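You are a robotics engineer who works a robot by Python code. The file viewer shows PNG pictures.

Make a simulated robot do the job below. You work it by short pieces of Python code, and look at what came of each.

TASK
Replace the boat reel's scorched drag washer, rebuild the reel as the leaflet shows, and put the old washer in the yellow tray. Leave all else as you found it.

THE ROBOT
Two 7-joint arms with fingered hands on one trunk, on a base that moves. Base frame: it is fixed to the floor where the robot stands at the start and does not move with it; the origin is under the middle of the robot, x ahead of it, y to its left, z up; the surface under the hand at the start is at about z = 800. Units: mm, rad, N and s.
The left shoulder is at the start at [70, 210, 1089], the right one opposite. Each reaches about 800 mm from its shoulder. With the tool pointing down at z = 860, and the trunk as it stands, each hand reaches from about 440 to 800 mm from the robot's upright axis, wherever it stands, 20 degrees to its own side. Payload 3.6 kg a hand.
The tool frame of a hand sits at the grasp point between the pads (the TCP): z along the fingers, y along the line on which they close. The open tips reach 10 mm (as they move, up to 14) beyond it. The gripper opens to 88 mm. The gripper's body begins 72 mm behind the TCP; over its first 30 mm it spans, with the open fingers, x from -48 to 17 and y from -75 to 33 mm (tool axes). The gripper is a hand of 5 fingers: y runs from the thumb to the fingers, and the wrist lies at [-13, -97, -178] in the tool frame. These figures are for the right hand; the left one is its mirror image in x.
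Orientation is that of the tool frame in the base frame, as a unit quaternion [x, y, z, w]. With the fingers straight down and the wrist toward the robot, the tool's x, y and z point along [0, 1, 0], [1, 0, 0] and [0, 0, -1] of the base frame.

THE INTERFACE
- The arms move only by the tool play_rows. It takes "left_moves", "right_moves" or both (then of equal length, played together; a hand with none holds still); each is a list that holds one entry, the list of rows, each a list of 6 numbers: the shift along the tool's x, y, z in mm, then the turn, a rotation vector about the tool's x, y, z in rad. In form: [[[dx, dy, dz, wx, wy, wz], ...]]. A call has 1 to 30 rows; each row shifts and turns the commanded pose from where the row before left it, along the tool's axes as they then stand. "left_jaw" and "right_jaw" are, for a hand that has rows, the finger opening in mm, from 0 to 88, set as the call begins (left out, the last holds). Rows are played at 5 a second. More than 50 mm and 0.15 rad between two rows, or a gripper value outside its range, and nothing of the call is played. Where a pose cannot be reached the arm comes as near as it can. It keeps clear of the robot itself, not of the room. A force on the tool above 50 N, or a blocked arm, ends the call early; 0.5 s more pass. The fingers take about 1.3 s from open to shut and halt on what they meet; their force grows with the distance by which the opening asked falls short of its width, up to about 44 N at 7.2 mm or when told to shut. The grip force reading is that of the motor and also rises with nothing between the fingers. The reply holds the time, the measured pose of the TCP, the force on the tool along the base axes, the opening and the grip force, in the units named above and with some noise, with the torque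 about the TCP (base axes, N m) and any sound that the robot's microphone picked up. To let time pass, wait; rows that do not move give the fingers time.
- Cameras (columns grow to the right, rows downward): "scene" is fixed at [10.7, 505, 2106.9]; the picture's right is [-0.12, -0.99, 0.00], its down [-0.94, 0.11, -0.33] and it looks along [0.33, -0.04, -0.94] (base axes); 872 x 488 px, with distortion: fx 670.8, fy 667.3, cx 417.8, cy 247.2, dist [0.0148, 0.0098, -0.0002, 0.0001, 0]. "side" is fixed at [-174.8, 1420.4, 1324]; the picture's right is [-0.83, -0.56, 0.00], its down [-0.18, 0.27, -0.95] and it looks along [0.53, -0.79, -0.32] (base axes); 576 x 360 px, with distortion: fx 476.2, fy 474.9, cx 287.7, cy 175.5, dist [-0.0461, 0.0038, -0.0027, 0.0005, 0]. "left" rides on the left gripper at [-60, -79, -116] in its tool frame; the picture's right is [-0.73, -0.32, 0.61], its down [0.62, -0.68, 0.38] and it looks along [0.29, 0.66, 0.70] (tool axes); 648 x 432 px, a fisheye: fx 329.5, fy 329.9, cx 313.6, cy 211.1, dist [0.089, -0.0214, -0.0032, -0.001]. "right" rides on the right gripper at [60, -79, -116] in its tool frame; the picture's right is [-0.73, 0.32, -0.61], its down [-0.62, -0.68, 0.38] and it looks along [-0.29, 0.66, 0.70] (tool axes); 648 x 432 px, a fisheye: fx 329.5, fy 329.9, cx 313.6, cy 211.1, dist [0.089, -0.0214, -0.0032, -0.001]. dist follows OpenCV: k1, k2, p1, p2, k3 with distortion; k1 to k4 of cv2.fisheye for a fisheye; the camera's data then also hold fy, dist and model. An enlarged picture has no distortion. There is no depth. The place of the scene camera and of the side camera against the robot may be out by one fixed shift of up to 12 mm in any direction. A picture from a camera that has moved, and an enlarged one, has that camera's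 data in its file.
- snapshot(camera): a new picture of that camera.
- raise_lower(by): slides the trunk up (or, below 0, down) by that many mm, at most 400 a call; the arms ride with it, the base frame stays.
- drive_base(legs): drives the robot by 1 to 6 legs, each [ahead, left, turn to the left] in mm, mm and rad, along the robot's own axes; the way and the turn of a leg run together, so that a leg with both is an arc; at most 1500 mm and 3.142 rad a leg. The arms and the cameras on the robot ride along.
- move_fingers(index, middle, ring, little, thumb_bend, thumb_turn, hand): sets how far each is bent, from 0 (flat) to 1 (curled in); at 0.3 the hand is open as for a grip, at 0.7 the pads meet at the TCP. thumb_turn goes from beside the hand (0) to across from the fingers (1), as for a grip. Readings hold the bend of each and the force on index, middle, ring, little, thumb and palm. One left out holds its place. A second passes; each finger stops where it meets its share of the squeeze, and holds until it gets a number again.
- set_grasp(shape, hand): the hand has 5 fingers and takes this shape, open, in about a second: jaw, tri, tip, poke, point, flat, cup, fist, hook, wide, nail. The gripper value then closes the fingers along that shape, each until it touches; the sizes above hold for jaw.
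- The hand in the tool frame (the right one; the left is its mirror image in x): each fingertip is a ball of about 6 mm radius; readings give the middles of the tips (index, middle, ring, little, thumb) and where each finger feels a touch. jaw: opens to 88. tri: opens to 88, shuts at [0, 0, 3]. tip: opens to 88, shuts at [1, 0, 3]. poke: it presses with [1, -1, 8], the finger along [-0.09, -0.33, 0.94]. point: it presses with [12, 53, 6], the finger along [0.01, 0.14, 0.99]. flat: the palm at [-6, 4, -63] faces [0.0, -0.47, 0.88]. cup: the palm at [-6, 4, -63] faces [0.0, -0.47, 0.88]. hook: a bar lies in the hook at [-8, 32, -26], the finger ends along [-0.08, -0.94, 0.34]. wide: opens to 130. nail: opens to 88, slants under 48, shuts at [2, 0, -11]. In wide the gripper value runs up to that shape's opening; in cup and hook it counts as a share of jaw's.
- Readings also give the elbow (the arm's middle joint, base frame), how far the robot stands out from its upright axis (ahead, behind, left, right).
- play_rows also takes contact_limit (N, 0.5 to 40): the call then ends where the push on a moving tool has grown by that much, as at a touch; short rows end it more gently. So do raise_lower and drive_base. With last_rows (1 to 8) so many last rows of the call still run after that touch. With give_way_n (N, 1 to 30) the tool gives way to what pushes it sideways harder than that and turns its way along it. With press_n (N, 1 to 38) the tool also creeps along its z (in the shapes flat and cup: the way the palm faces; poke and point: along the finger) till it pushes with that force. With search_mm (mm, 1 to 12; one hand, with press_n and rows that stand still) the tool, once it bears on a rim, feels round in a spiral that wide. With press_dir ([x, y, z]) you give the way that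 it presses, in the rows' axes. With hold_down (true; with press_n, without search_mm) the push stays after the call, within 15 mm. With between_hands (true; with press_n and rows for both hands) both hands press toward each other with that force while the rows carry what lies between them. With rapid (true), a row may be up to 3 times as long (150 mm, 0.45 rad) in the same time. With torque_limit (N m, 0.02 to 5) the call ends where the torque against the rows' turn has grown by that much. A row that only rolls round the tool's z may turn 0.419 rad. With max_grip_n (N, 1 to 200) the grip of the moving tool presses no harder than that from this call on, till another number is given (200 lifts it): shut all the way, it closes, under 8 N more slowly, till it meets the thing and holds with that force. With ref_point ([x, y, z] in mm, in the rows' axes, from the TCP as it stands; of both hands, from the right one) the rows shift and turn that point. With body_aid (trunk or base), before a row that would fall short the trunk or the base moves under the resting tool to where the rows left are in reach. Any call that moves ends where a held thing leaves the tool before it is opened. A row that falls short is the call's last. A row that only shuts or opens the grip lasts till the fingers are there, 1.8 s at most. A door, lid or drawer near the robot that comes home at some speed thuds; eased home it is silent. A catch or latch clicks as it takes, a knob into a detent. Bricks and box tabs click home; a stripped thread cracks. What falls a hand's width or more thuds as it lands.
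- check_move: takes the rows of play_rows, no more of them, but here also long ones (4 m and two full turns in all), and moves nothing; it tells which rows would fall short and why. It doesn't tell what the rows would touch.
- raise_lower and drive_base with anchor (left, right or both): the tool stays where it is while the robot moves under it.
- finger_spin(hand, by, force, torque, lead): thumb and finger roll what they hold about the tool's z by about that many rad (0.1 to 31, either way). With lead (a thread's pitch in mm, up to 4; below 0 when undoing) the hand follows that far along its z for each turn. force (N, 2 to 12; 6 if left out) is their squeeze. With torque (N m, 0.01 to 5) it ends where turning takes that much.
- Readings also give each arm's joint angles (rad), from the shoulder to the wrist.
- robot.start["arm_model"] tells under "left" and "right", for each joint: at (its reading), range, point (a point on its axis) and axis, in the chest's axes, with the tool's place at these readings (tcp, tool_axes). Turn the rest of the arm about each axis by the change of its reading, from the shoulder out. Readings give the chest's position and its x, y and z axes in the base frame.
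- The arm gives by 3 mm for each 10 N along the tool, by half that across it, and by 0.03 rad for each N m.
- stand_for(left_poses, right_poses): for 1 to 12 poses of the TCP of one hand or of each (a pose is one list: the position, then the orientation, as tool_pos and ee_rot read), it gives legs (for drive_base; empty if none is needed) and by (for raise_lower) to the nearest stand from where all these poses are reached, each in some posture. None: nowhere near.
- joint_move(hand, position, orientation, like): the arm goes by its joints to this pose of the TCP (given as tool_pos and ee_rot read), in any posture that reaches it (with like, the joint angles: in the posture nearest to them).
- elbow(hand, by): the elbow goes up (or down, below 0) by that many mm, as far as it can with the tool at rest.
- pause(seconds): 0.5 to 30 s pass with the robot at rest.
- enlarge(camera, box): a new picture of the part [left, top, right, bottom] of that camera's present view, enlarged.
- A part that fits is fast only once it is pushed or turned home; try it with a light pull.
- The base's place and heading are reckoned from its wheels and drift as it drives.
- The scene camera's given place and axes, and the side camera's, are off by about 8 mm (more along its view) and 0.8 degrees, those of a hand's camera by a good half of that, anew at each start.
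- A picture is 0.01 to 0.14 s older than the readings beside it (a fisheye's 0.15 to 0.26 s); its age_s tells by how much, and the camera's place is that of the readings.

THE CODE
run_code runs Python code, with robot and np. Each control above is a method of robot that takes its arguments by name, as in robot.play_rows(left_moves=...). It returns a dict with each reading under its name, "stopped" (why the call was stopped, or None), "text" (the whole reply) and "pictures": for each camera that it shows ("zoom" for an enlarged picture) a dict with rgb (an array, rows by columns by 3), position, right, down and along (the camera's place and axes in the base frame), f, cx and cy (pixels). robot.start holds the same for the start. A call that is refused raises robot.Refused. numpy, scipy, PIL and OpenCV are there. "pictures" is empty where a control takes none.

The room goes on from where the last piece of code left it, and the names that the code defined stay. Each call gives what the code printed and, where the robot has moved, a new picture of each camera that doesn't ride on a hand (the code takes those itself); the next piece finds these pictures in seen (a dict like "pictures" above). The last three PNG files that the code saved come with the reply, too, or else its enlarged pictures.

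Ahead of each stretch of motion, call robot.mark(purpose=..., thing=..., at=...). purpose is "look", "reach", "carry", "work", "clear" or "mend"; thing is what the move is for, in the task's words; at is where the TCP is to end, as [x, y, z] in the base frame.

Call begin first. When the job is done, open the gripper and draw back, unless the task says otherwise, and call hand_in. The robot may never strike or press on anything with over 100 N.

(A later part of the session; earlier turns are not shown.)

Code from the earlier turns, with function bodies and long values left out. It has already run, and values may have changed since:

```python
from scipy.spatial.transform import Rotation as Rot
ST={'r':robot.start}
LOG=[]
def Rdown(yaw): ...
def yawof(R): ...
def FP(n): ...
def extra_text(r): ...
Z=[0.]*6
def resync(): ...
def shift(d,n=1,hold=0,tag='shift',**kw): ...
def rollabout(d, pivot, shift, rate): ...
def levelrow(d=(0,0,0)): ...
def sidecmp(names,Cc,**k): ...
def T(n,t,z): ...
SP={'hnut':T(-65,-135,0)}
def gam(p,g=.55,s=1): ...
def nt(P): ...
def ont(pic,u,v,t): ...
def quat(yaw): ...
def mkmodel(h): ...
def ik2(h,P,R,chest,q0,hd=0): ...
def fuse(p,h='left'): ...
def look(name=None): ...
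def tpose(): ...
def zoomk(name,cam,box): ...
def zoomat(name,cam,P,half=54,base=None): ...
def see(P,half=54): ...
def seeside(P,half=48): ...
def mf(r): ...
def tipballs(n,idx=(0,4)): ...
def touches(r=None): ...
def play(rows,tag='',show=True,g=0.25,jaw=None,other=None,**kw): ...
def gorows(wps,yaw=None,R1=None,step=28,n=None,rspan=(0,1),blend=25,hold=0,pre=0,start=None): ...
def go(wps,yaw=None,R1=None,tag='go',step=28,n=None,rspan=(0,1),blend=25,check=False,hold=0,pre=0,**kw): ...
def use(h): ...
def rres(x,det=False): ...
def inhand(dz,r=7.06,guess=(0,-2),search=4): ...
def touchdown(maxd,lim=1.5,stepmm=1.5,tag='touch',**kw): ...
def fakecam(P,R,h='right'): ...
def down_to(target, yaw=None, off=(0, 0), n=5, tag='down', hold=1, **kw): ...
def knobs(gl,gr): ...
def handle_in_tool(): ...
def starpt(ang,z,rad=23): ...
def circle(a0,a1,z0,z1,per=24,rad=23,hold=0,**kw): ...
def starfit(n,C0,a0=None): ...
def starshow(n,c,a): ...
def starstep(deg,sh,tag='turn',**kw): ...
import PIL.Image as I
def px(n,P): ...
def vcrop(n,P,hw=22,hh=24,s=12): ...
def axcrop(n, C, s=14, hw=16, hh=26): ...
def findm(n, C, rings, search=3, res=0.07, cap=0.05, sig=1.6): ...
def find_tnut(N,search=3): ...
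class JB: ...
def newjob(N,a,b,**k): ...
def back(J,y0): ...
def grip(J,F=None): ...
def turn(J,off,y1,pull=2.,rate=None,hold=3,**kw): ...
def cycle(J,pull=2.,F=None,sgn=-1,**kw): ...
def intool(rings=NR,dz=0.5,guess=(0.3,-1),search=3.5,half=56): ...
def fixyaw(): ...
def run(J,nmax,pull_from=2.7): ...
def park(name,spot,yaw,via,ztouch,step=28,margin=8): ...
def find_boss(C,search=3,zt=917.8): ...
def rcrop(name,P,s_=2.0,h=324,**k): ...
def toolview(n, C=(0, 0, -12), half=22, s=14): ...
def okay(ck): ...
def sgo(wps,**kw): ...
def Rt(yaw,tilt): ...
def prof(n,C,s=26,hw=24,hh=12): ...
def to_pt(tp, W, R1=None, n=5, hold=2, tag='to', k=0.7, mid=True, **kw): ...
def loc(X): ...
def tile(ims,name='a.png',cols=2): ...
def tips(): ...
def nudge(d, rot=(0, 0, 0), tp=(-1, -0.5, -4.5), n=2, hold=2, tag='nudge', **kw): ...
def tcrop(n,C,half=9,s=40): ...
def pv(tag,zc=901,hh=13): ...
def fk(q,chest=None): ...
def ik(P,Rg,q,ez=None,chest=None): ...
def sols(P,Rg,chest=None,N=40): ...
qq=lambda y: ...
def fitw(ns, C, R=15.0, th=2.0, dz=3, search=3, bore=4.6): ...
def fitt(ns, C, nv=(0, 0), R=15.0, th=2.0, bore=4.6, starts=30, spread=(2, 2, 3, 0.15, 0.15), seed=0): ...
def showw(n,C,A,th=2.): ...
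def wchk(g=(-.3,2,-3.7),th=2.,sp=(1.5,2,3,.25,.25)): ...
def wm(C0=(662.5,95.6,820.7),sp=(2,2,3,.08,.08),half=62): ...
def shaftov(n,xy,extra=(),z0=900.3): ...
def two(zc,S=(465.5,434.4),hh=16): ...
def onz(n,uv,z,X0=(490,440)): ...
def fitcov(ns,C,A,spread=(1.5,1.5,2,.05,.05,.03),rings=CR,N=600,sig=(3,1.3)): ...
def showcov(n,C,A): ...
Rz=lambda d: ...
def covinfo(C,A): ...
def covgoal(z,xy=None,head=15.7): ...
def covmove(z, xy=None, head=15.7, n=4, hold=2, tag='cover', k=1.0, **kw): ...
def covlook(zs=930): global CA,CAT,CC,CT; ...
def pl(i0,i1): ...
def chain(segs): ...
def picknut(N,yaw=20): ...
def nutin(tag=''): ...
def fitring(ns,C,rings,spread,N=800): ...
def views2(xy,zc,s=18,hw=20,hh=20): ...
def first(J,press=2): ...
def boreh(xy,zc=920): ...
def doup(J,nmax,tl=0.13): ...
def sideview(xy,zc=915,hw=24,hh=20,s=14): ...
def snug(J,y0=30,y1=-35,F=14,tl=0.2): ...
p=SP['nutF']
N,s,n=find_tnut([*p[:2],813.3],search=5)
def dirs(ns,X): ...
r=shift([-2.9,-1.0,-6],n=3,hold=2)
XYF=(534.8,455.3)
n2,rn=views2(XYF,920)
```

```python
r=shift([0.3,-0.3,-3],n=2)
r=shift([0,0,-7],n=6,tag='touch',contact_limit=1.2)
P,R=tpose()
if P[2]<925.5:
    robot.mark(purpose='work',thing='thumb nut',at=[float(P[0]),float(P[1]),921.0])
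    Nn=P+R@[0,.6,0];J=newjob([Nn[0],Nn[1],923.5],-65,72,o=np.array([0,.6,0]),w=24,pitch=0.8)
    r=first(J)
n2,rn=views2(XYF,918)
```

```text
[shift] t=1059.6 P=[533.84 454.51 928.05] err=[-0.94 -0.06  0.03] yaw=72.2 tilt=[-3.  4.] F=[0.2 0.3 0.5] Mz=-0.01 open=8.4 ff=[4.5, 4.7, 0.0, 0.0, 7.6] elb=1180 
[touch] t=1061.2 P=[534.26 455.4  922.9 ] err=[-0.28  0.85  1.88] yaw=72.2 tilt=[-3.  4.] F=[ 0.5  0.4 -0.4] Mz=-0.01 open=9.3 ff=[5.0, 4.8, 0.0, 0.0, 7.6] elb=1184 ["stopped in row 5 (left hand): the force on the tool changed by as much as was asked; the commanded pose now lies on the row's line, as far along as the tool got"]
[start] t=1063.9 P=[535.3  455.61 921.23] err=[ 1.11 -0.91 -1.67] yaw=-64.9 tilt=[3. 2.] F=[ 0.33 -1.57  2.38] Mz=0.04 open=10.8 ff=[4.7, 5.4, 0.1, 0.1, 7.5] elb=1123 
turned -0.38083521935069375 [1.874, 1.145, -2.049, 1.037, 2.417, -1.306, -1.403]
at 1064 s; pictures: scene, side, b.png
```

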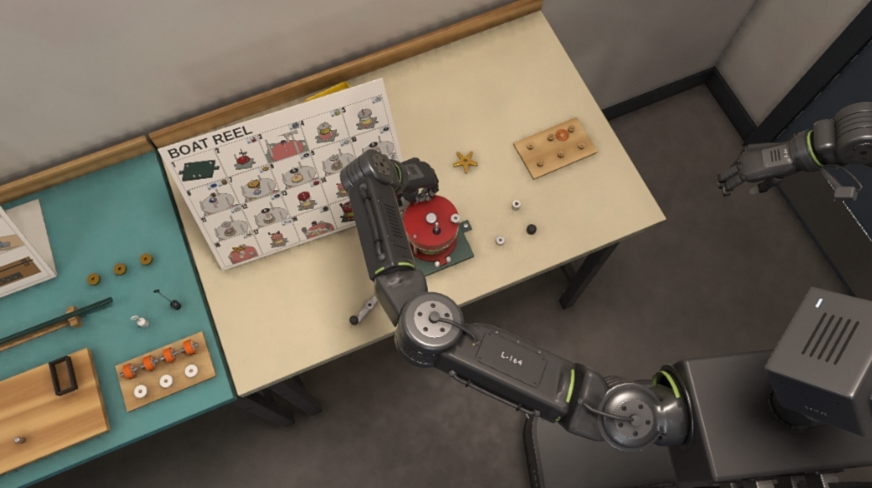

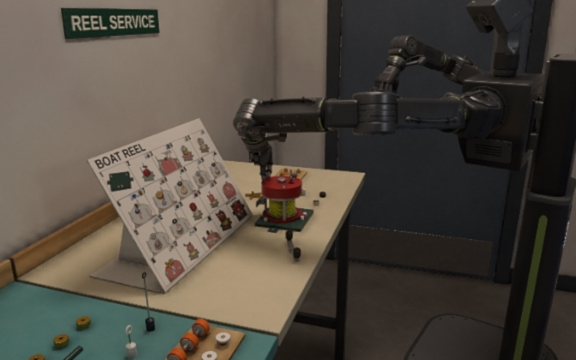

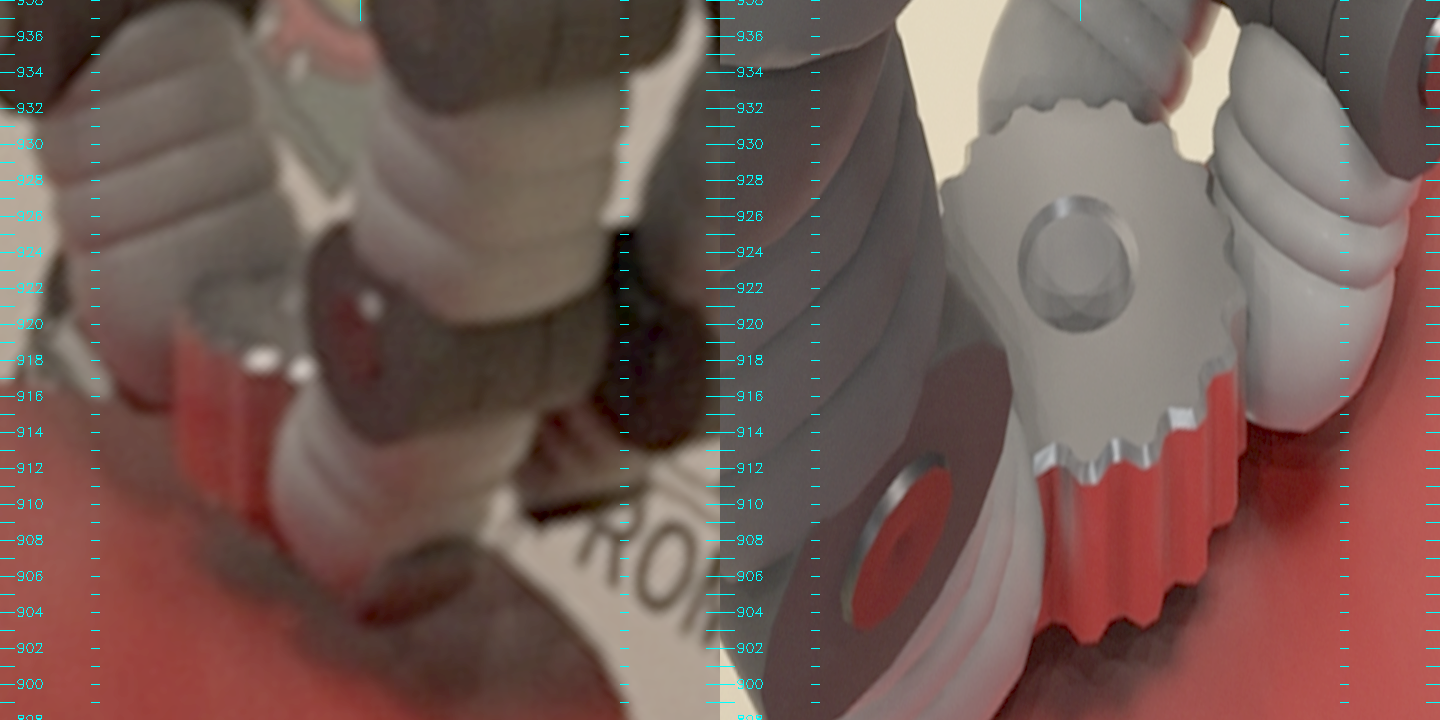

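```python
J.N[2]=923.2
SV=[sideview(XYF)]
r=back(J,J.b);off=grip(J)
if off is not None:
    r=first(J,press=1.5);J.N[2]-=0.3;fixyaw()
    if not r['stopped']: s=doup(J,6,tl=0.11)
SV.append(sideview(XYF));I.fromarray(np.hstack(SV)).save('a.png')
```

```text
nut [535.  456.4 923.2] s=0.75 off=[-1.2 -1.2 -1.5] | open 12.6 ff (2.5, 2.1, 3.9) F [-0.1, 1.3, 0.5]
[start] t=1070.5 P=[535.07 455.85 921.11] err=[ 0.22  0.33 -3.16] yaw=-65.0 tilt=[2. 1.] F=[ 1.81 -0.8   2.09] Mz=0.05 open=12.3 ff=[4.0, 5.6, 0.0, 0.0, 6.8] elb=1126 
turned -0.7605623927841305 [1.85, 1.154, -2.011, 1.04, 2.398, -1.311, -1.396]
  nut [534.1 456.5 922.9] s=0.79 off=[-0.9  0.   0.6] | open 12.5 ff (3.0, 2.2, 4.2) F [-0.2, -0.5, 0.8]
   t=1077.1 turned -1.14 F=[-0.05 -1.45  0.34] Mz=0.02 open 13.5 ff (3.8, 4.5, 5.1) err [-0.6  0.1 -0.3] elb 1120
  nut [533.6 456.4 922.6] s=0.78 off=[-0.   0.2  1.1] | open 11.0 ff (4.0, 2.2, 4.8) F [0.3, 0.9, 0.1]
   t=1084.7 turned -1.52 F=[-0.36 -0.35  0.67] Mz=0.0 open 10.4 ff (5.4, 4.2, 7.0) err [-0.2 -0.6  1.1] elb 1121
  nut [532.  456.1 922.3] s=0.82 off=[ 1.4 -0.4  0.6] | open 14.0 ff (2.0, 2.7, 4.6) F [0.5, 0.3, -0.7]
   t=1092.3 turned -1.90 F=[-0.02  0.26  0.59] Mz=0.05 open 13.1 ff (2.6, 5.8, 5.9) err [-0.7 -0.5  1. ] elb 1118
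  nut [531.9 457.  922. ] s=0.81 off=[1.3 1.9 1.1] | open 11.2 ff (4.4, 1.8, 4.4) F [0.9, 2.0, 0.7]
   t=1099.9 turned -2.28 F=[ 2.36 -2.61 -0.09] Mz=0.0 open 12.6 ff (5.3, 4.5, 5.2) err [ 0.9 -1.8  0.3] elb 1120
  nut [531.5 457.3 921.7] s=0.78 off=[ 0.9  0.2 -0.6] | open 8.9 ff (2.3, 3.4, 6.5) F [-0.7, -1.4, 0.7]
   t=1107.6 turned -2.66 F=[2.79 0.44 0.23] Mz=0.04 open 8.3 ff (4.5, 7.2, 7.5) err [ 1.1 -0.2  1.2] elb 1119
  nut [531.6 454.2 921.4] s=0.76 off=[-0.8 -1.6  1.1] | open 10.6 ff (2.3, 4.0, 6.2) F [-0.6, 0.2, -0.2]
   t=1116.5 turned -3.04 F=[ 2.09 -0.46  0.41] Mz=0.01 open 10.0 ff (3.4, 6.5, 7.2) err [-0.8 -0.9  1.5] elb 1120
ok
at 1117 s; pictures: scene, side, a.png
```

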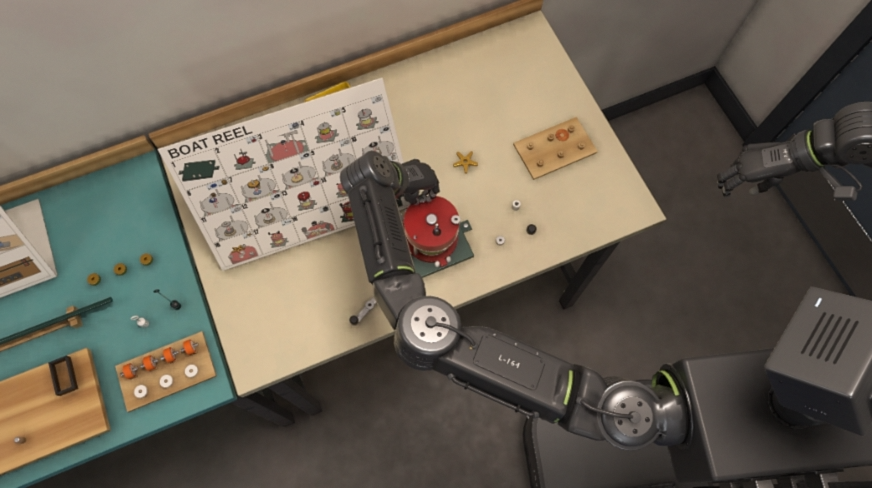

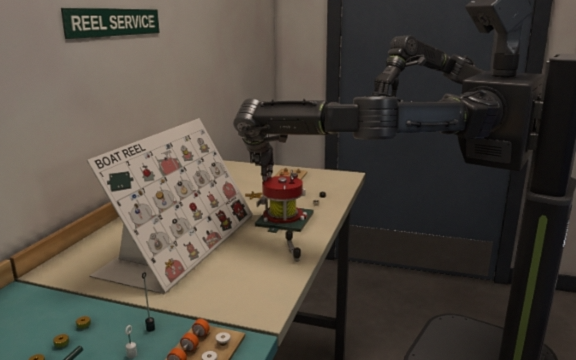

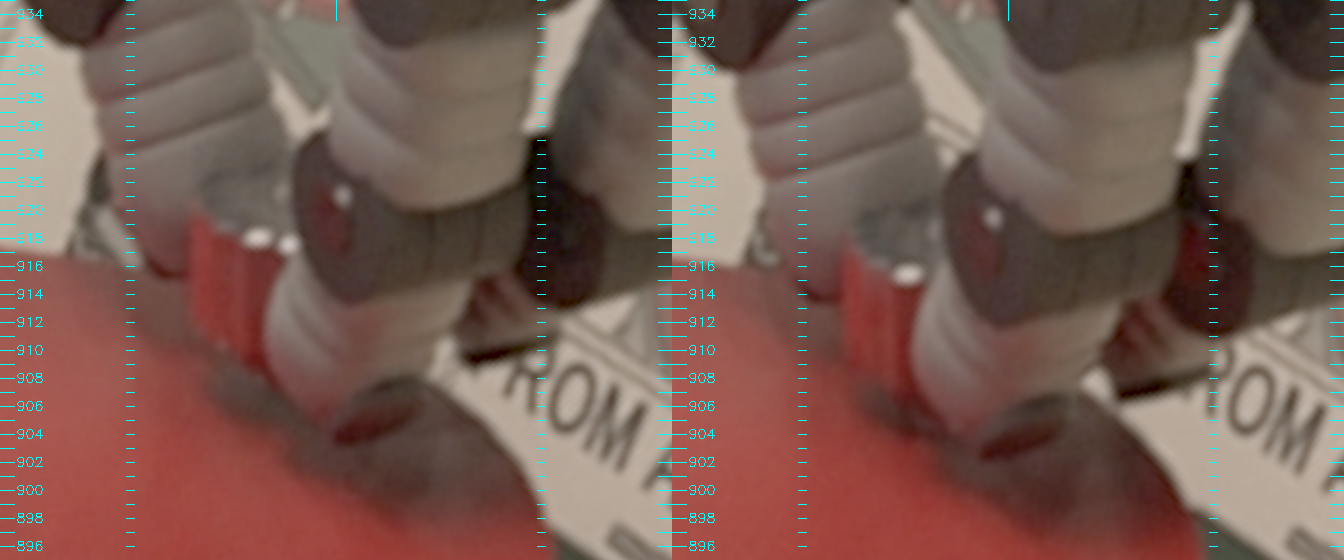

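```python
def finish(J,nmax=3,F=11,part=34,target=0.11):
    for k in range(nmax):
        r=back(J,J.b);off=grip(J,F)
        if off is None: return 'lost'
        y=J.b;first_=True
        while y>J.a+1:
            y=max(J.a,y-(part if abs(ST['r']['left_moment'][2])<0.07 else 14))
            r=turn(J,off if first_ else np.zeros(3),y,pull=0,rate=0.16,hold=1,torque_limit=0.12);fixyaw();first_=False
            ft=r['left_fingertips'];asym=ft[1][1]-ft[0][1];Mz=r['left_moment'][2];print('      yaw',round(np.degrees(yawof(tpose()[1]))),'asym',round(asym,1))
            if r['stopped']: print(r['stopped']);return 'stop'
            if Mz>=target: return 'tight'
            if abs(asym)>5 or np.linalg.norm(mf(r)[:2])>4: return 'walk'
    return 'more'
print(finish(J,2))
SV=SV[-1:]+[sideview(XYF)];I.fromarray(np.hstack(SV)).save('a.png')
```

```text
nut [533.  455.3 921.1] s=0.8 off=[-1.1  0.7 -0.1] | open 12.2 ff (3.7, 3.4, 7.2) F [0.6, -1.8, 0.6]
   t=1123.4 turned -3.14 F=[-0.7 -1.7 -0.3] Mz=-0.01 open 9.8 ff (4.8, 4.3, 10.5) err [-0.6  0.5  1. ] elb 1135
      yaw 38 asym 1.1
   t=1125.8 turned -3.23 F=[ 0.  -2.  -0.1] Mz=0.0 open 11.0 ff (4.3, 3.2, 7.6) err [-0.2  0.4  1.4] elb 1114
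      yaw 4 asym 0.0
   t=1127.5 turned -3.33 F=[-1.2 -0.5  0.9] Mz=0.02 open 10.5 ff (5.1, 4.5, 9.9) err [-0.6 -0.1  1.1] elb 1114
      yaw -30 asym 0.8
   t=1128.9 turned -3.42 F=[-1.4 -0.6 -0.6] Mz=0.05 open 9.7 ff (5.7, 6.2, 9.6) err [-0.8  0.1  1.8] elb 1115
      yaw -64 asym 0.8
  nut [533.  457.4 920.8] s=0.81 off=[0.6 0.8 1.9] | open 12.7 ff (3.7, 4.6, 8.6) F [-1.5, 0.1, -0.8]
   t=1135.2 turned -3.52 F=[-1.3 -2.2  0.3] Mz=0.06 open 11.9 ff (4.8, 7.6, 11.1) err [ 0.4 -0.1  0.7] elb 1134
      yaw 38 asym -1.3
   t=1137.0 turned -3.61 F=[ 1.   1.7 -0.6] Mz=0.02 open 12.0 ff (5.7, 1.4, 5.4) err [0.8 0.2 1.2] elb 1114
      yaw 4 asym -3.3
   t=1138.7 turned -3.70 F=[4.9 3.5 0.7] Mz=0.09 open 9.3 ff (10.4, 2.0, 7.8) err [1.3 0.8 2.6] elb 1113
      yaw -30 asym -8.5
walk
at 1139 s; pictures: scene, side, a.png
```

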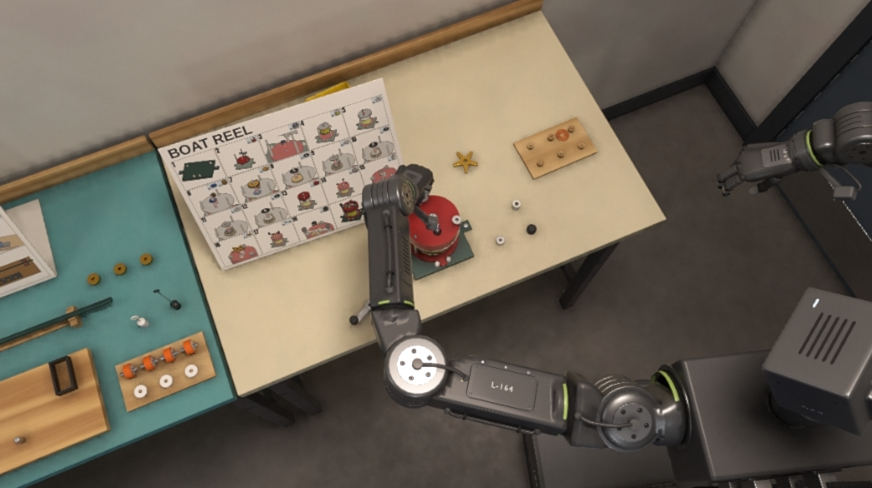

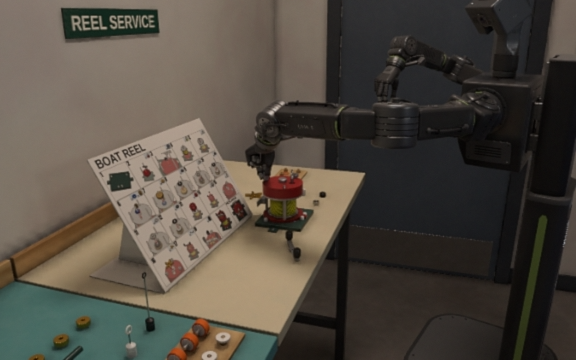

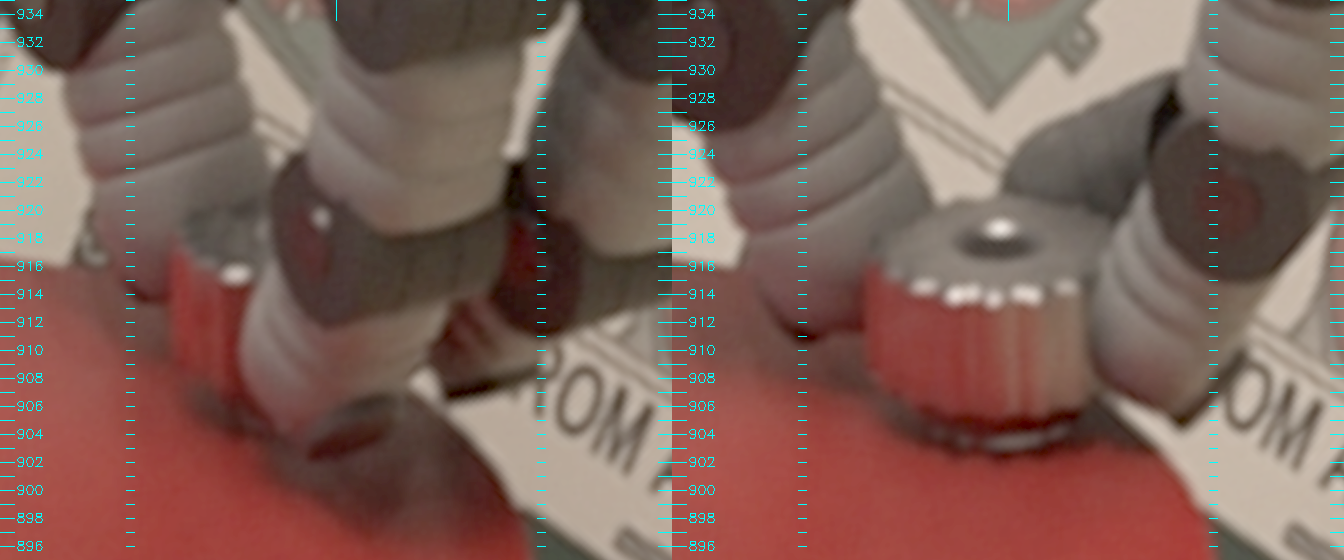

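```python
def snug2(J,y0=20,F=22,step=7,nmax=6,target=0.16):
    c,Q=ST['cmd'];R1=Rdown(np.radians(y0));tgt=J.N-R1@J.o+J.ea;pv_=c+Q@J.o;d=np.radians(y0)-yawof(Q);end=pv_+Rot.from_rotvec([0,0,d]).apply(c-pv_)
    play([levelrow([0,0,tgt[2]-c[2]])]+rollabout(d,pv_,(tgt-end)*[1,1,0],J.rb)+[Z]*2,tag='back',jaw=J.w,max_grip_n=30,show=False,g=0.15)
    off=grip(J,F)
    if off is None: return 'lost'
    y=y0;m0=ST['r']['left_moment'][2];ft=ST['r']['left_fingertips'];a0=ft[1][1]-ft[0][1]
    for k in range(nmax):
        y-=step;r=turn(J,off if k==0 else np.zeros(3),y,pull=0,rate=0.07,hold=1);fixyaw()
        ft=r['left_fingertips'];asym=ft[1][1]-ft[0][1]-a0;Mz=r['left_moment'][2];print('      yaw',round(np.degrees(yawof(tpose()[1])),1),'asym',round(asym,1),extra_text(r))
        if r['stopped'] or extra_text(r): return 'stop'
        if Mz>=target: return 'tight'
        if abs(asym)>3.2 or np.linalg.norm(mf(r)[:2])>4.5: return 'walk'
    return 'more'
J.N[2]=920.2
print(snug2(J))
n=see(J.N,half=56);I.fromarray(np.hstack([gam(FP(J.last)),gam(FP(n))])).save('a.png')
```

```text
lost [535.28 459.09 920.2 ] 0.29 [ 0.51  3.01 -0.39]
lost
at 1142 s; pictures: scene, side, a.png
```

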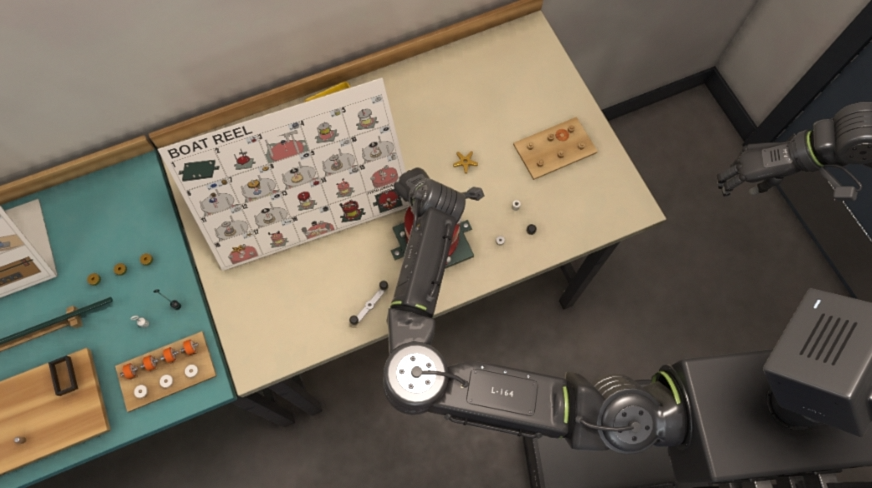

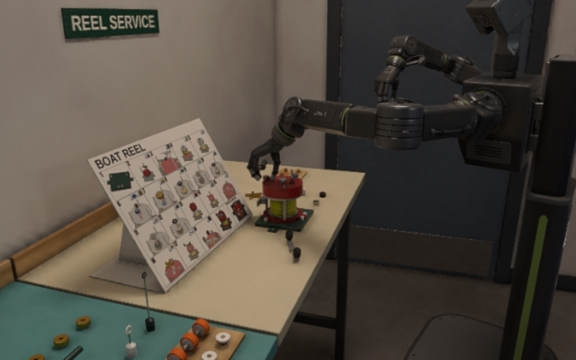

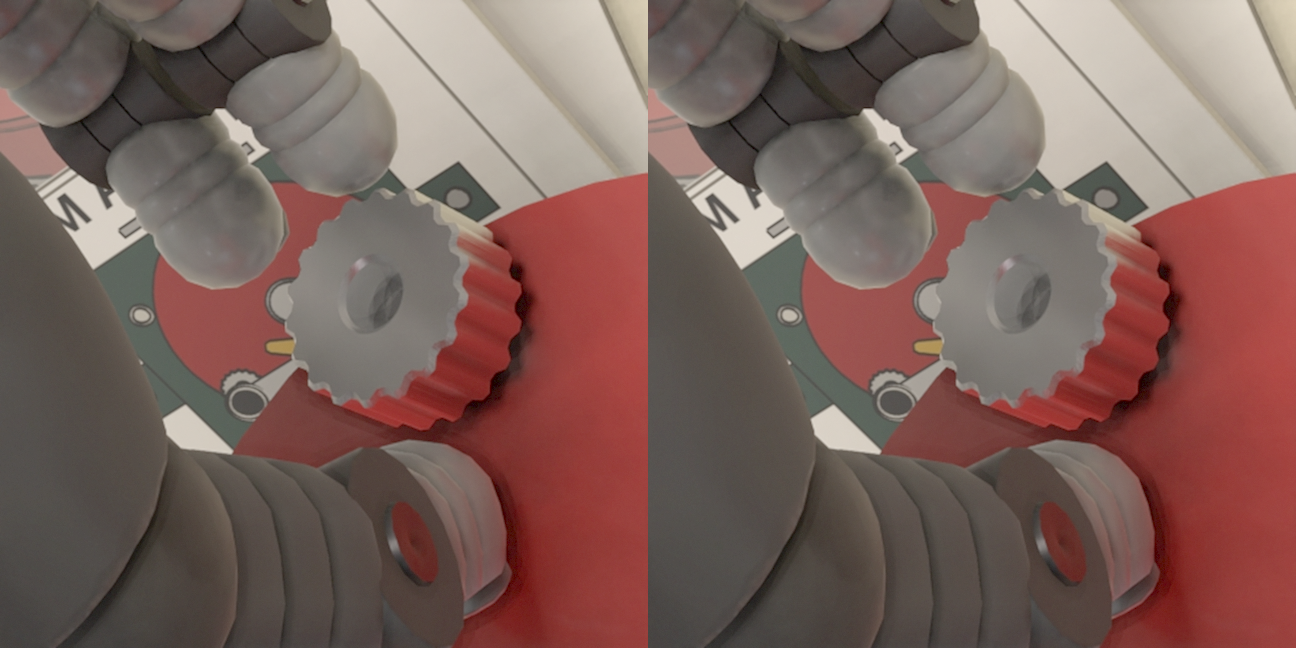

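```python
def snug3(J,F=22,step=7,nmax=6,target=0.16):
    N,s,n=find_tnut(J.N,search=6);P,R=tpose();off=N-P-R@J.o;print('nut',N,s,np.round(R.T@off,1));J.N[:2]=N[:2]
    if s<.45: return 'lost'
    if np.linalg.norm(off)>2: play([levelrow(off),Z,Z],tag='centre',show=False)
    off=grip(J,F)
    if off is None: return 'lost'
    y=np.degrees(yawof(ST['cmd'][1]));ft=ST['r']['left_fingertips'];a0=ft[1][1]-ft[0][1]
    for k in range(nmax):
        y-=step;r=turn(J,off if k==0 else np.zeros(3),y,pull=0,rate=0.07,hold=1);fixyaw()
        ft=r['left_fingertips'];asym=ft[1][1]-ft[0][1]-a0;Mz=r['left_moment'][2];print('      yaw',round(np.degrees(yawof(tpose()[1])),1),'asym',round(asym,1),extra_text(r))
        if r['stopped'] or extra_text(r): return 'stop'
        if Mz>=target: return 'tight'
        if abs(asym)>3.2 or np.linalg.norm(mf(r)[:2])>4.5: return 'walk'
    return 'more'
print(snug3(J))
n=see(J.N,half=56);I.fromarray(np.hstack([gam(FP(J.last)),gam(FP(n))])).save('a.png')
```

```text
nut [533.22 452.26 920.2 ] 0.53 [-5.2 -1.3 -0.4]
  nut [534.6 451.1 920.2] s=0.63 off=[ 0.2 -0.2 -0.4] | open 10.3 ff (7.3, 9.7, 13.6) F [0.7, -0.8, 0.4]
   t=1145.8 turned -3.72 F=[ 2.4  0.4 -0.2] Mz=0.1 open 8.0 ff (9.0, 18.5, 22.2) err [ 1.6 -0.7 -0.1] elb 1113
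      yaw 13.1 asym 2.7 []
   t=1147.1 turned -3.74 F=[3.  0.4 0.6] Mz=0.05 open 7.8 ff (8.2, 17.0, 20.5) err [ 1.  -1.2  0.5] elb 1113
      yaw 5.9 asym 0.9 []
   t=1148.5 turned -3.76 F=[-2.6 -4.5  0.1] Mz=-0.02 open 8.1 ff (0.9, 14.6, 17.3) err [-0.7 -2.5  0.7] elb 1110
      yaw -1.0 asym 9.8 []
walk
at 1149 s; pictures: scene, side, a.png
```

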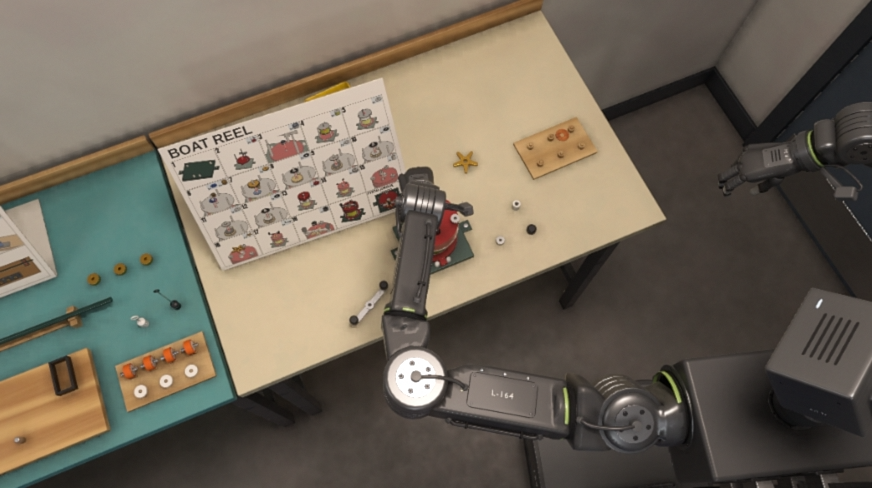

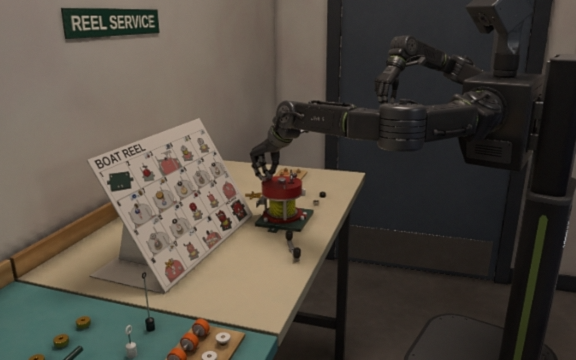

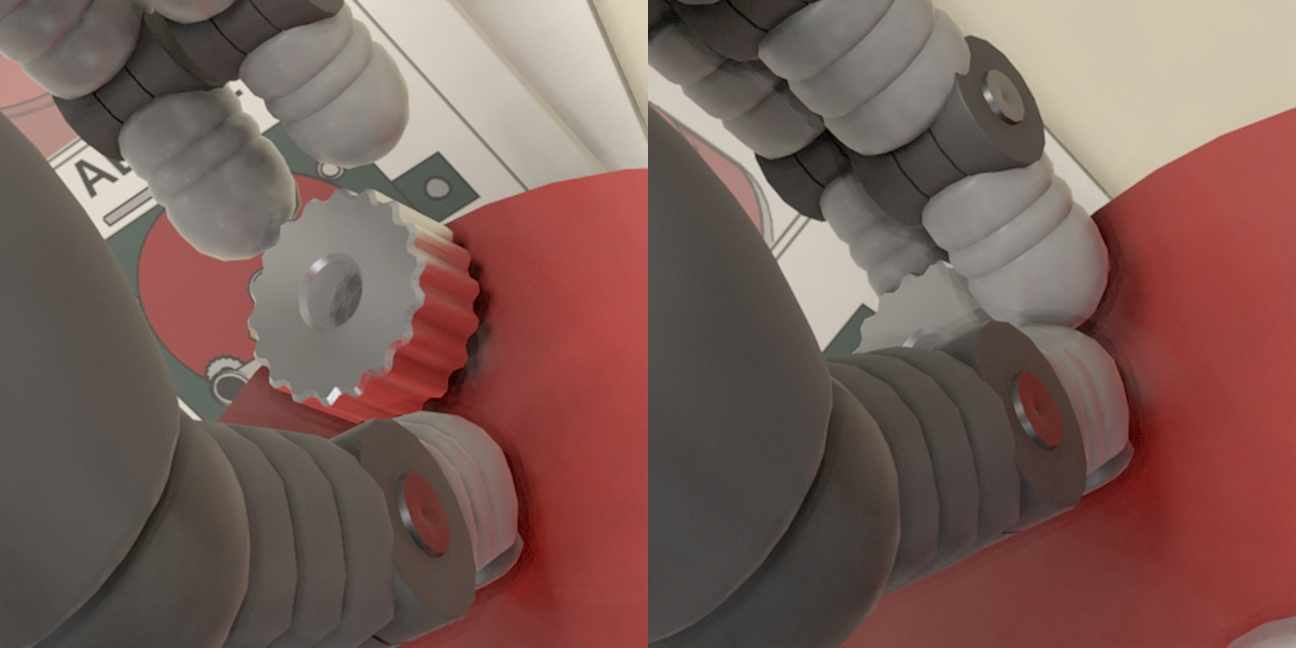

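```python
robot.mark(purpose='mend',thing='thumb nut',at=[534,453,920.5])
r=play([Z,Z,Z],tag='open',jaw=24,g=0);resync()
def snug4(J,jaw=10,F=26,step=9,nmax=5,target=0.17):
    N,s,n=find_tnut(J.N,search=7);P,R=tpose();off=N-P-R@J.o;print('nut',np.round(N,1),s,np.round(R.T@off,1));J.N[:2]=N[:2];J.last=n
    if s<.45: return 'lost'
    if np.linalg.norm(off)>1.2:
        play([levelrow(off),Z,Z],tag='centre',show=False)
        N,s,n=find_tnut(J.N,search=3);P,R=tpose();off=N-P-R@J.o;print('nut',np.round(N,1),s,np.round(R.T@off,1));J.N[:2]=N[:2];J.last=n
    robot.mark(purpose='work',thing='thumb nut',at=[float(x) for x in J.N])
    r=play([Z,Z,Z],tag='close',jaw=jaw,max_grip_n=F,g=0)
    y=np.degrees(yawof(ST['cmd'][1]));ft=r['left_fingertips'];a0=ft[1][1]-ft[0][1];print(ft[0],ft[1],ft[4])
    for k in range(nmax):
        y-=step;r=turn(J,off if k==0 else np.zeros(3),y,pull=0,rate=0.08,hold=1);fixyaw()
        ft=r['left_fingertips'];asym=ft[1][1]-ft[0][1]-a0;Mz=r['left_moment'][2];print('      yaw',round(np.degrees(yawof(tpose()[1])),1),'asym',round(asym,1),extra_text(r))
        if r['stopped'] or extra_text(r): return 'stop'
        if Mz>=target: return 'tight'
        if abs(asym)>3.2 or np.linalg.norm(mf(r)[:2])>4.5: return 'walk'
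    return 'more'
print(snug4(J,nmax=4))
n=see(J.N,half=56);I.fromarray(np.hstack([gam(FP(J.last)),gam(FP(n))])).save('a.png')
```

```text
[open] t=1150.7 P=[533.25 450.66 920.57] err=[-0.18 -1.06  1.26] yaw=-1.0 tilt=[-1.  2.] F=[-0.39 -1.42 -0.34] Mz=0.02 open=23.6 ff=[0.1, 0.1, 0.0, 0.0, 0.0] elb=1110 
nut [534.5 457.9 920.2] 0.53 [7.3 0.6 0.4]
nut [534.4 459.2 920.2] 0.59 [ 1.3 -0.4 -0.2]
[close] t=1153.3 P=[533.52 460.8  919.88] err=[-0.49  2.86 -0.21] yaw=-1.0 tilt=[-0. -0.] F=[-1.85  2.02  0.68] Mz=0.05 open=10.8 ff=[3.7, 5.5, 0.1, 0.0, 2.7] elb=1106 
[-7.3, 14.6, 2.6] [7.1, 0.2, -2.2] [-0.8, -9.4, 1.5]
   t=1154.7 turned -3.79 F=[1.3 5.2 1.8] Mz=0.02 open 9.4 ff (3.7, 5.8, 1.2) err [-0.6  1.8  0.7] elb 1110
      yaw -10.0 asym -1.3 []
walk
at 1155 s; pictures: scene, side, a.png
```

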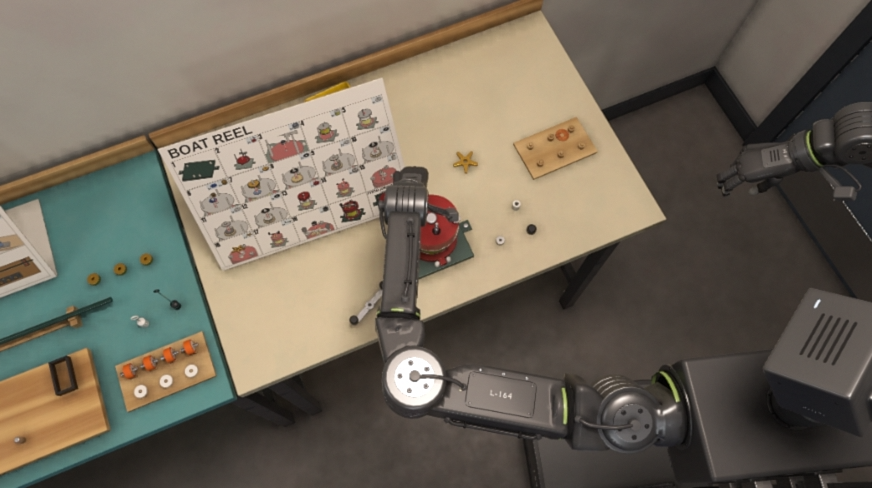

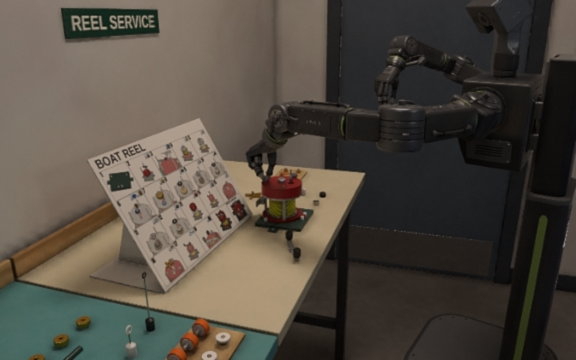

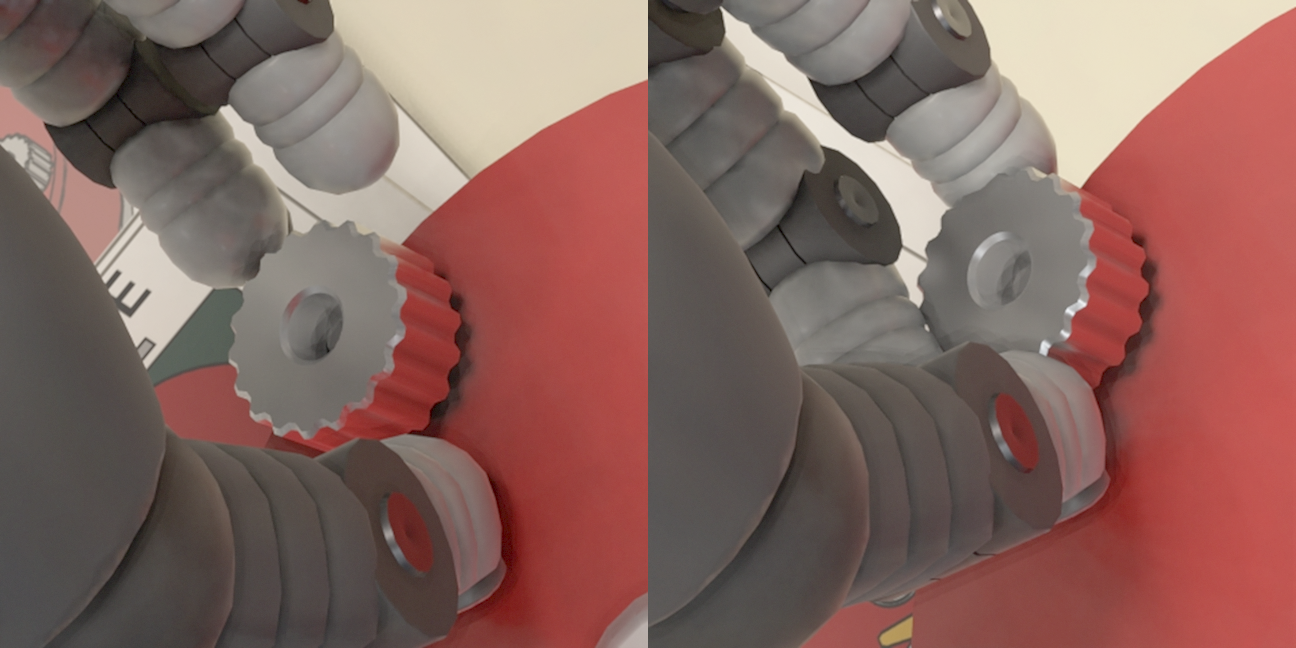

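```python
robot.mark(purpose='clear',thing='thumb nut',at=[534,458,920.5])
r=play([Z,Z],tag='open',jaw=26,g=0);resync()
ii=[i for i,l in enumerate(LOG[:260]) if 'left_tool_pos' in l[1] and l[0] in('turn','close','break','snug') and 917<l[1]['left_tool_pos'][2]<926 and l[1]['left_shape']=='tri']
last=None
for i in ii:
    p=np.array(LOG[i][1]['left_tool_pos'][:2])
    if last is None or np.linalg.norm(p-last)>20: pl(i,i+5);print()
    last=p
```

```text
[open] t=1156.5 P=[533.09 459.38 921.15] err=[-0.73  1.38  1.08] yaw=-10.2 tilt=[-2.  2.] F=[-0.32  1.92  0.92] Mz=0.02 open=27.0 ff=[0.0, 0.0, 0.0, 0.0, 0.1] elb=1110 
117 close 369.0 [462.1 436.3 921.8] 83 tri 1.5 0.0 0.0 0.1 Mz 0.06 [-0.6  2.3  0.2  1.9  1.4 -1.3  2.2] 1257 
118 lift 370.1 [460.9 435.5 930.2] 83 tri 0.6 2.1 0.1 5.6 Mz 0.0 [-0.5  2.3  0.2  1.9  1.5 -1.3  2.2] 1259 
119 open 371.3 [461.3 436.  929.3] 83 tri 21.8 0.0 0.0 0.0 Mz -0.01 [-0.5  2.3  0.2  1.9  1.5 -1.3  2.2] 1259 
120 down 372.4 [462.5 435.1 919.4] 80 tri 21.8 0.0 0.9 0.0 Mz -0.02 [-0.6  2.3  0.2  2.   1.4 -1.2  2.2] 1257 
121 close 373.9 [462.2 435.2 919.4] 80 tri 0.0 0.0 0.0 0.1 Mz 0.03 [-0.6  2.3  0.2  2.   1.4 -1.2  2.2] 1257 

147 close 411.8 [457.9 475.2 921.2] -45 tri 9.6 5.9 5.3 11.3 Mz -0.02 [ 0.4  1.5 -0.3  1.5  2.  -1.2 -0.9] 1072 
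148 turn 414.0 [458.9 475.1 921.3] 10 tri 9.6 7.3 6.9 11.3 Mz -0.04 [-0.1  2.1 -0.4  1.9  1.6 -0.4  0.6] 1246 
149 turn 415.7 [458.8 476.3 921.3] 70 tri 9.7 8.3 8.4 10.3 Mz -0.02 [-0.4  2.3 -0.   1.9  1.3 -1.   2. ] 1268 
150 back 418.9 [459.1 475.3 921.7] -45 tri 26.3 0.1 0.0 0.0 Mz -0.01 [ 0.3  1.5 -0.2  1.5  2.  -1.2 -0.9] 1070 
151 close 420.1 [456.6 476.4 920.7] -45 tri 9.3 2.2 3.5 5.3 Mz -0.01 [ 0.3  1.5 -0.2  1.5  2.  -1.2 -0.9] 1073 

186 close 504.5 [482.5 393.9 922. ] -45 tri 13.2 4.3 4.4 6.7 Mz 0.02 [-0.4  2.3 -0.2  1.7  0.1  0.6  1.6] 1268 
187 turn 506.3 [483.1 394.5 921.9] 0 tri 11.2 4.5 4.0 7.4 Mz 0.0 [-0.4  2.6 -0.3  2.   0.4  0.   2. ] 1317 
188 turn 508.7 [482.9 395.1 922.5] 60 tri 11.3 5.1 3.9 6.8 Mz -0.05 [-0.5  2.3  0.2  2.   1.3 -1.1  2. ] 1259 
189 back 511.9 [482.9 393.9 921.8] -45 tri 24.7 0.0 0.1 0.0 Mz 0.0 [-0.5  1.8  0.3  1.7  2.2 -0.8 -0.8] 1153 
190 close 513.7 [483.8 394.5 921.3] -45 tri 7.1 5.2 4.1 9.2 Mz 0.03 [-0.5  1.8  0.3  1.7  2.2 -0.8 -0.8] 1155 

225 close 596.6 [534.3 455.8 920. ] -45 tri 13.2 6.3 6.3 8.9 Mz 0.02 [-1.   1.9  0.7  1.3  2.4 -1.  -1.1] 1150 
226 turn 599.9 [534.8 454.6 920.7] 70 tri 11.4 6.2 6.4 6.5 Mz 0.03 [-0.7  2.3  0.3  1.7  1.4 -1.1  1.9] 1236 
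227 back 603.1 [535.4 455.  920.7] -45 tri 24.2 0.0 0.0 0.0 Mz 0.01 [-1.   1.9  0.7  1.3  2.4 -1.  -1.1] 1148 
228 close 604.6 [535.6 454.9 920.4] -45 tri 9.5 3.9 2.9 5.8 Mz 0.0 [-1.   1.9  0.7  1.3  2.4 -1.  -1.1] 1148 
229 turn 607.6 [534.2 454.6 920.5] 70 tri 9.5 5.9 3.9 6.4 Mz 0.01 [-0.7  2.3  0.3  1.7  1.4 -1.1  1.9] 1239
at 1157 s; pictures: scene, side
```

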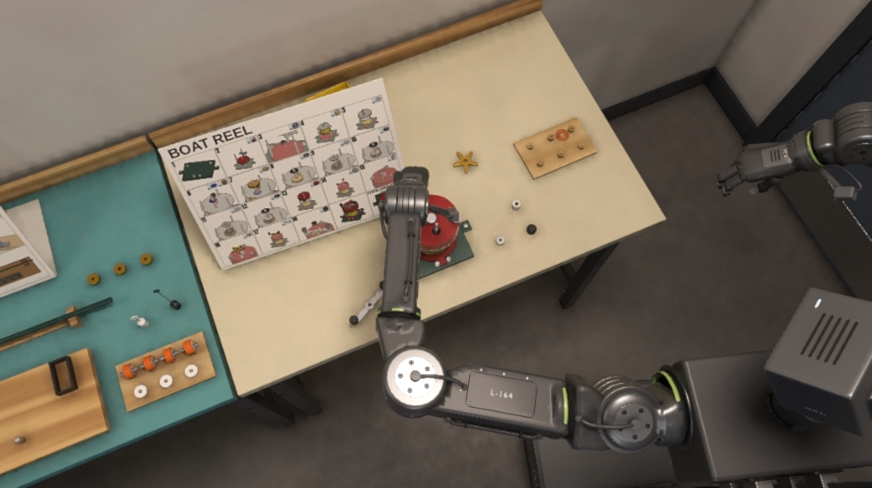

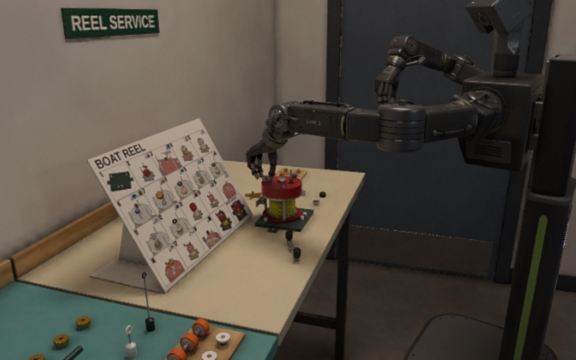

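```python
p=SP['nutL'];robot.mark(purpose='reach',thing='thumb nut',at=[467.3,301.2,813.5])
r=sgo([[533.5,458,945],[528,420,962],[485,325,935],[468,302,875],[*p[:2],836]],yaw=10,step=24,hold=2,jaw=26,max_grip_n=20,rspan=(0.2,.9),blend=15)
N,s,n=find_tnut([*p[:2],813.3],search=5);print(N,s,loc(N),r['left_joint angles'])
ok=s>.45 and picknut(N,yaw=10)
XYL=(459.5,477.3)
for y1,y0 in ((40,-45),(48,-45),(55,-45),(65,-45)):
    print(y1,y0,chain([([467,301,835],10),([455,330,925],10),([425,430,962],15),([*XYL,950],y1),([*XYL,937],y1),([*XYL,922],y1),([*XYL,922],y0),([*XYL,922],y1)])[:130])
```

```text
[go] t=1160.4 P=[467.99 299.59 835.4 ] err=[ 0.73 -1.91 -0.6 ] yaw=9.9 tilt=[ 2. -2.] F=[-0.01 -0.26  0.08] Mz=0.01 open=26.7 ff=[0.0, 0.0, 0.0, 0.0, 0.0] elb=1104 
[466.74 301.86 813.3 ] 0.56 [ 2.5  -0.87 22.1 ] [1.792, 1.306, -2.11, 2.215, 0.752, -1.051, 1.372]
[down] t=1161.8 P=[466.78 301.3  812.58] err=[ 1.02 -1.45 -1.34] yaw=9.9 tilt=[ 1. -2.] F=[ 0.09  0.01 -0.16] Mz=-0.01 open=26.7 ff=[0.0, 0.0, 0.0, 0.0, 0.0] elb=1094 
nut [467.26 302.07 813.3 ] 0.65 [ 0.7  0.  -0.8]
[close] t=1163.8 P=[466.85 301.31 812.64] err=[ 0.83 -1.09 -0.94] yaw=9.9 tilt=[ 2. -2.] F=[0.12 0.05 0.09] Mz=0.02 open=10.4 ff=[4.0, 2.4, 0.1, 0.1, 6.2] elb=1094 
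40 -45 every row is in reach
48 -45 every row is in reach
55 -45 every row is in reach
65 -45 every row is in reach
at 1164 s; pictures: scene, side, 2159_zoom.png, 2162_zoom.png
```

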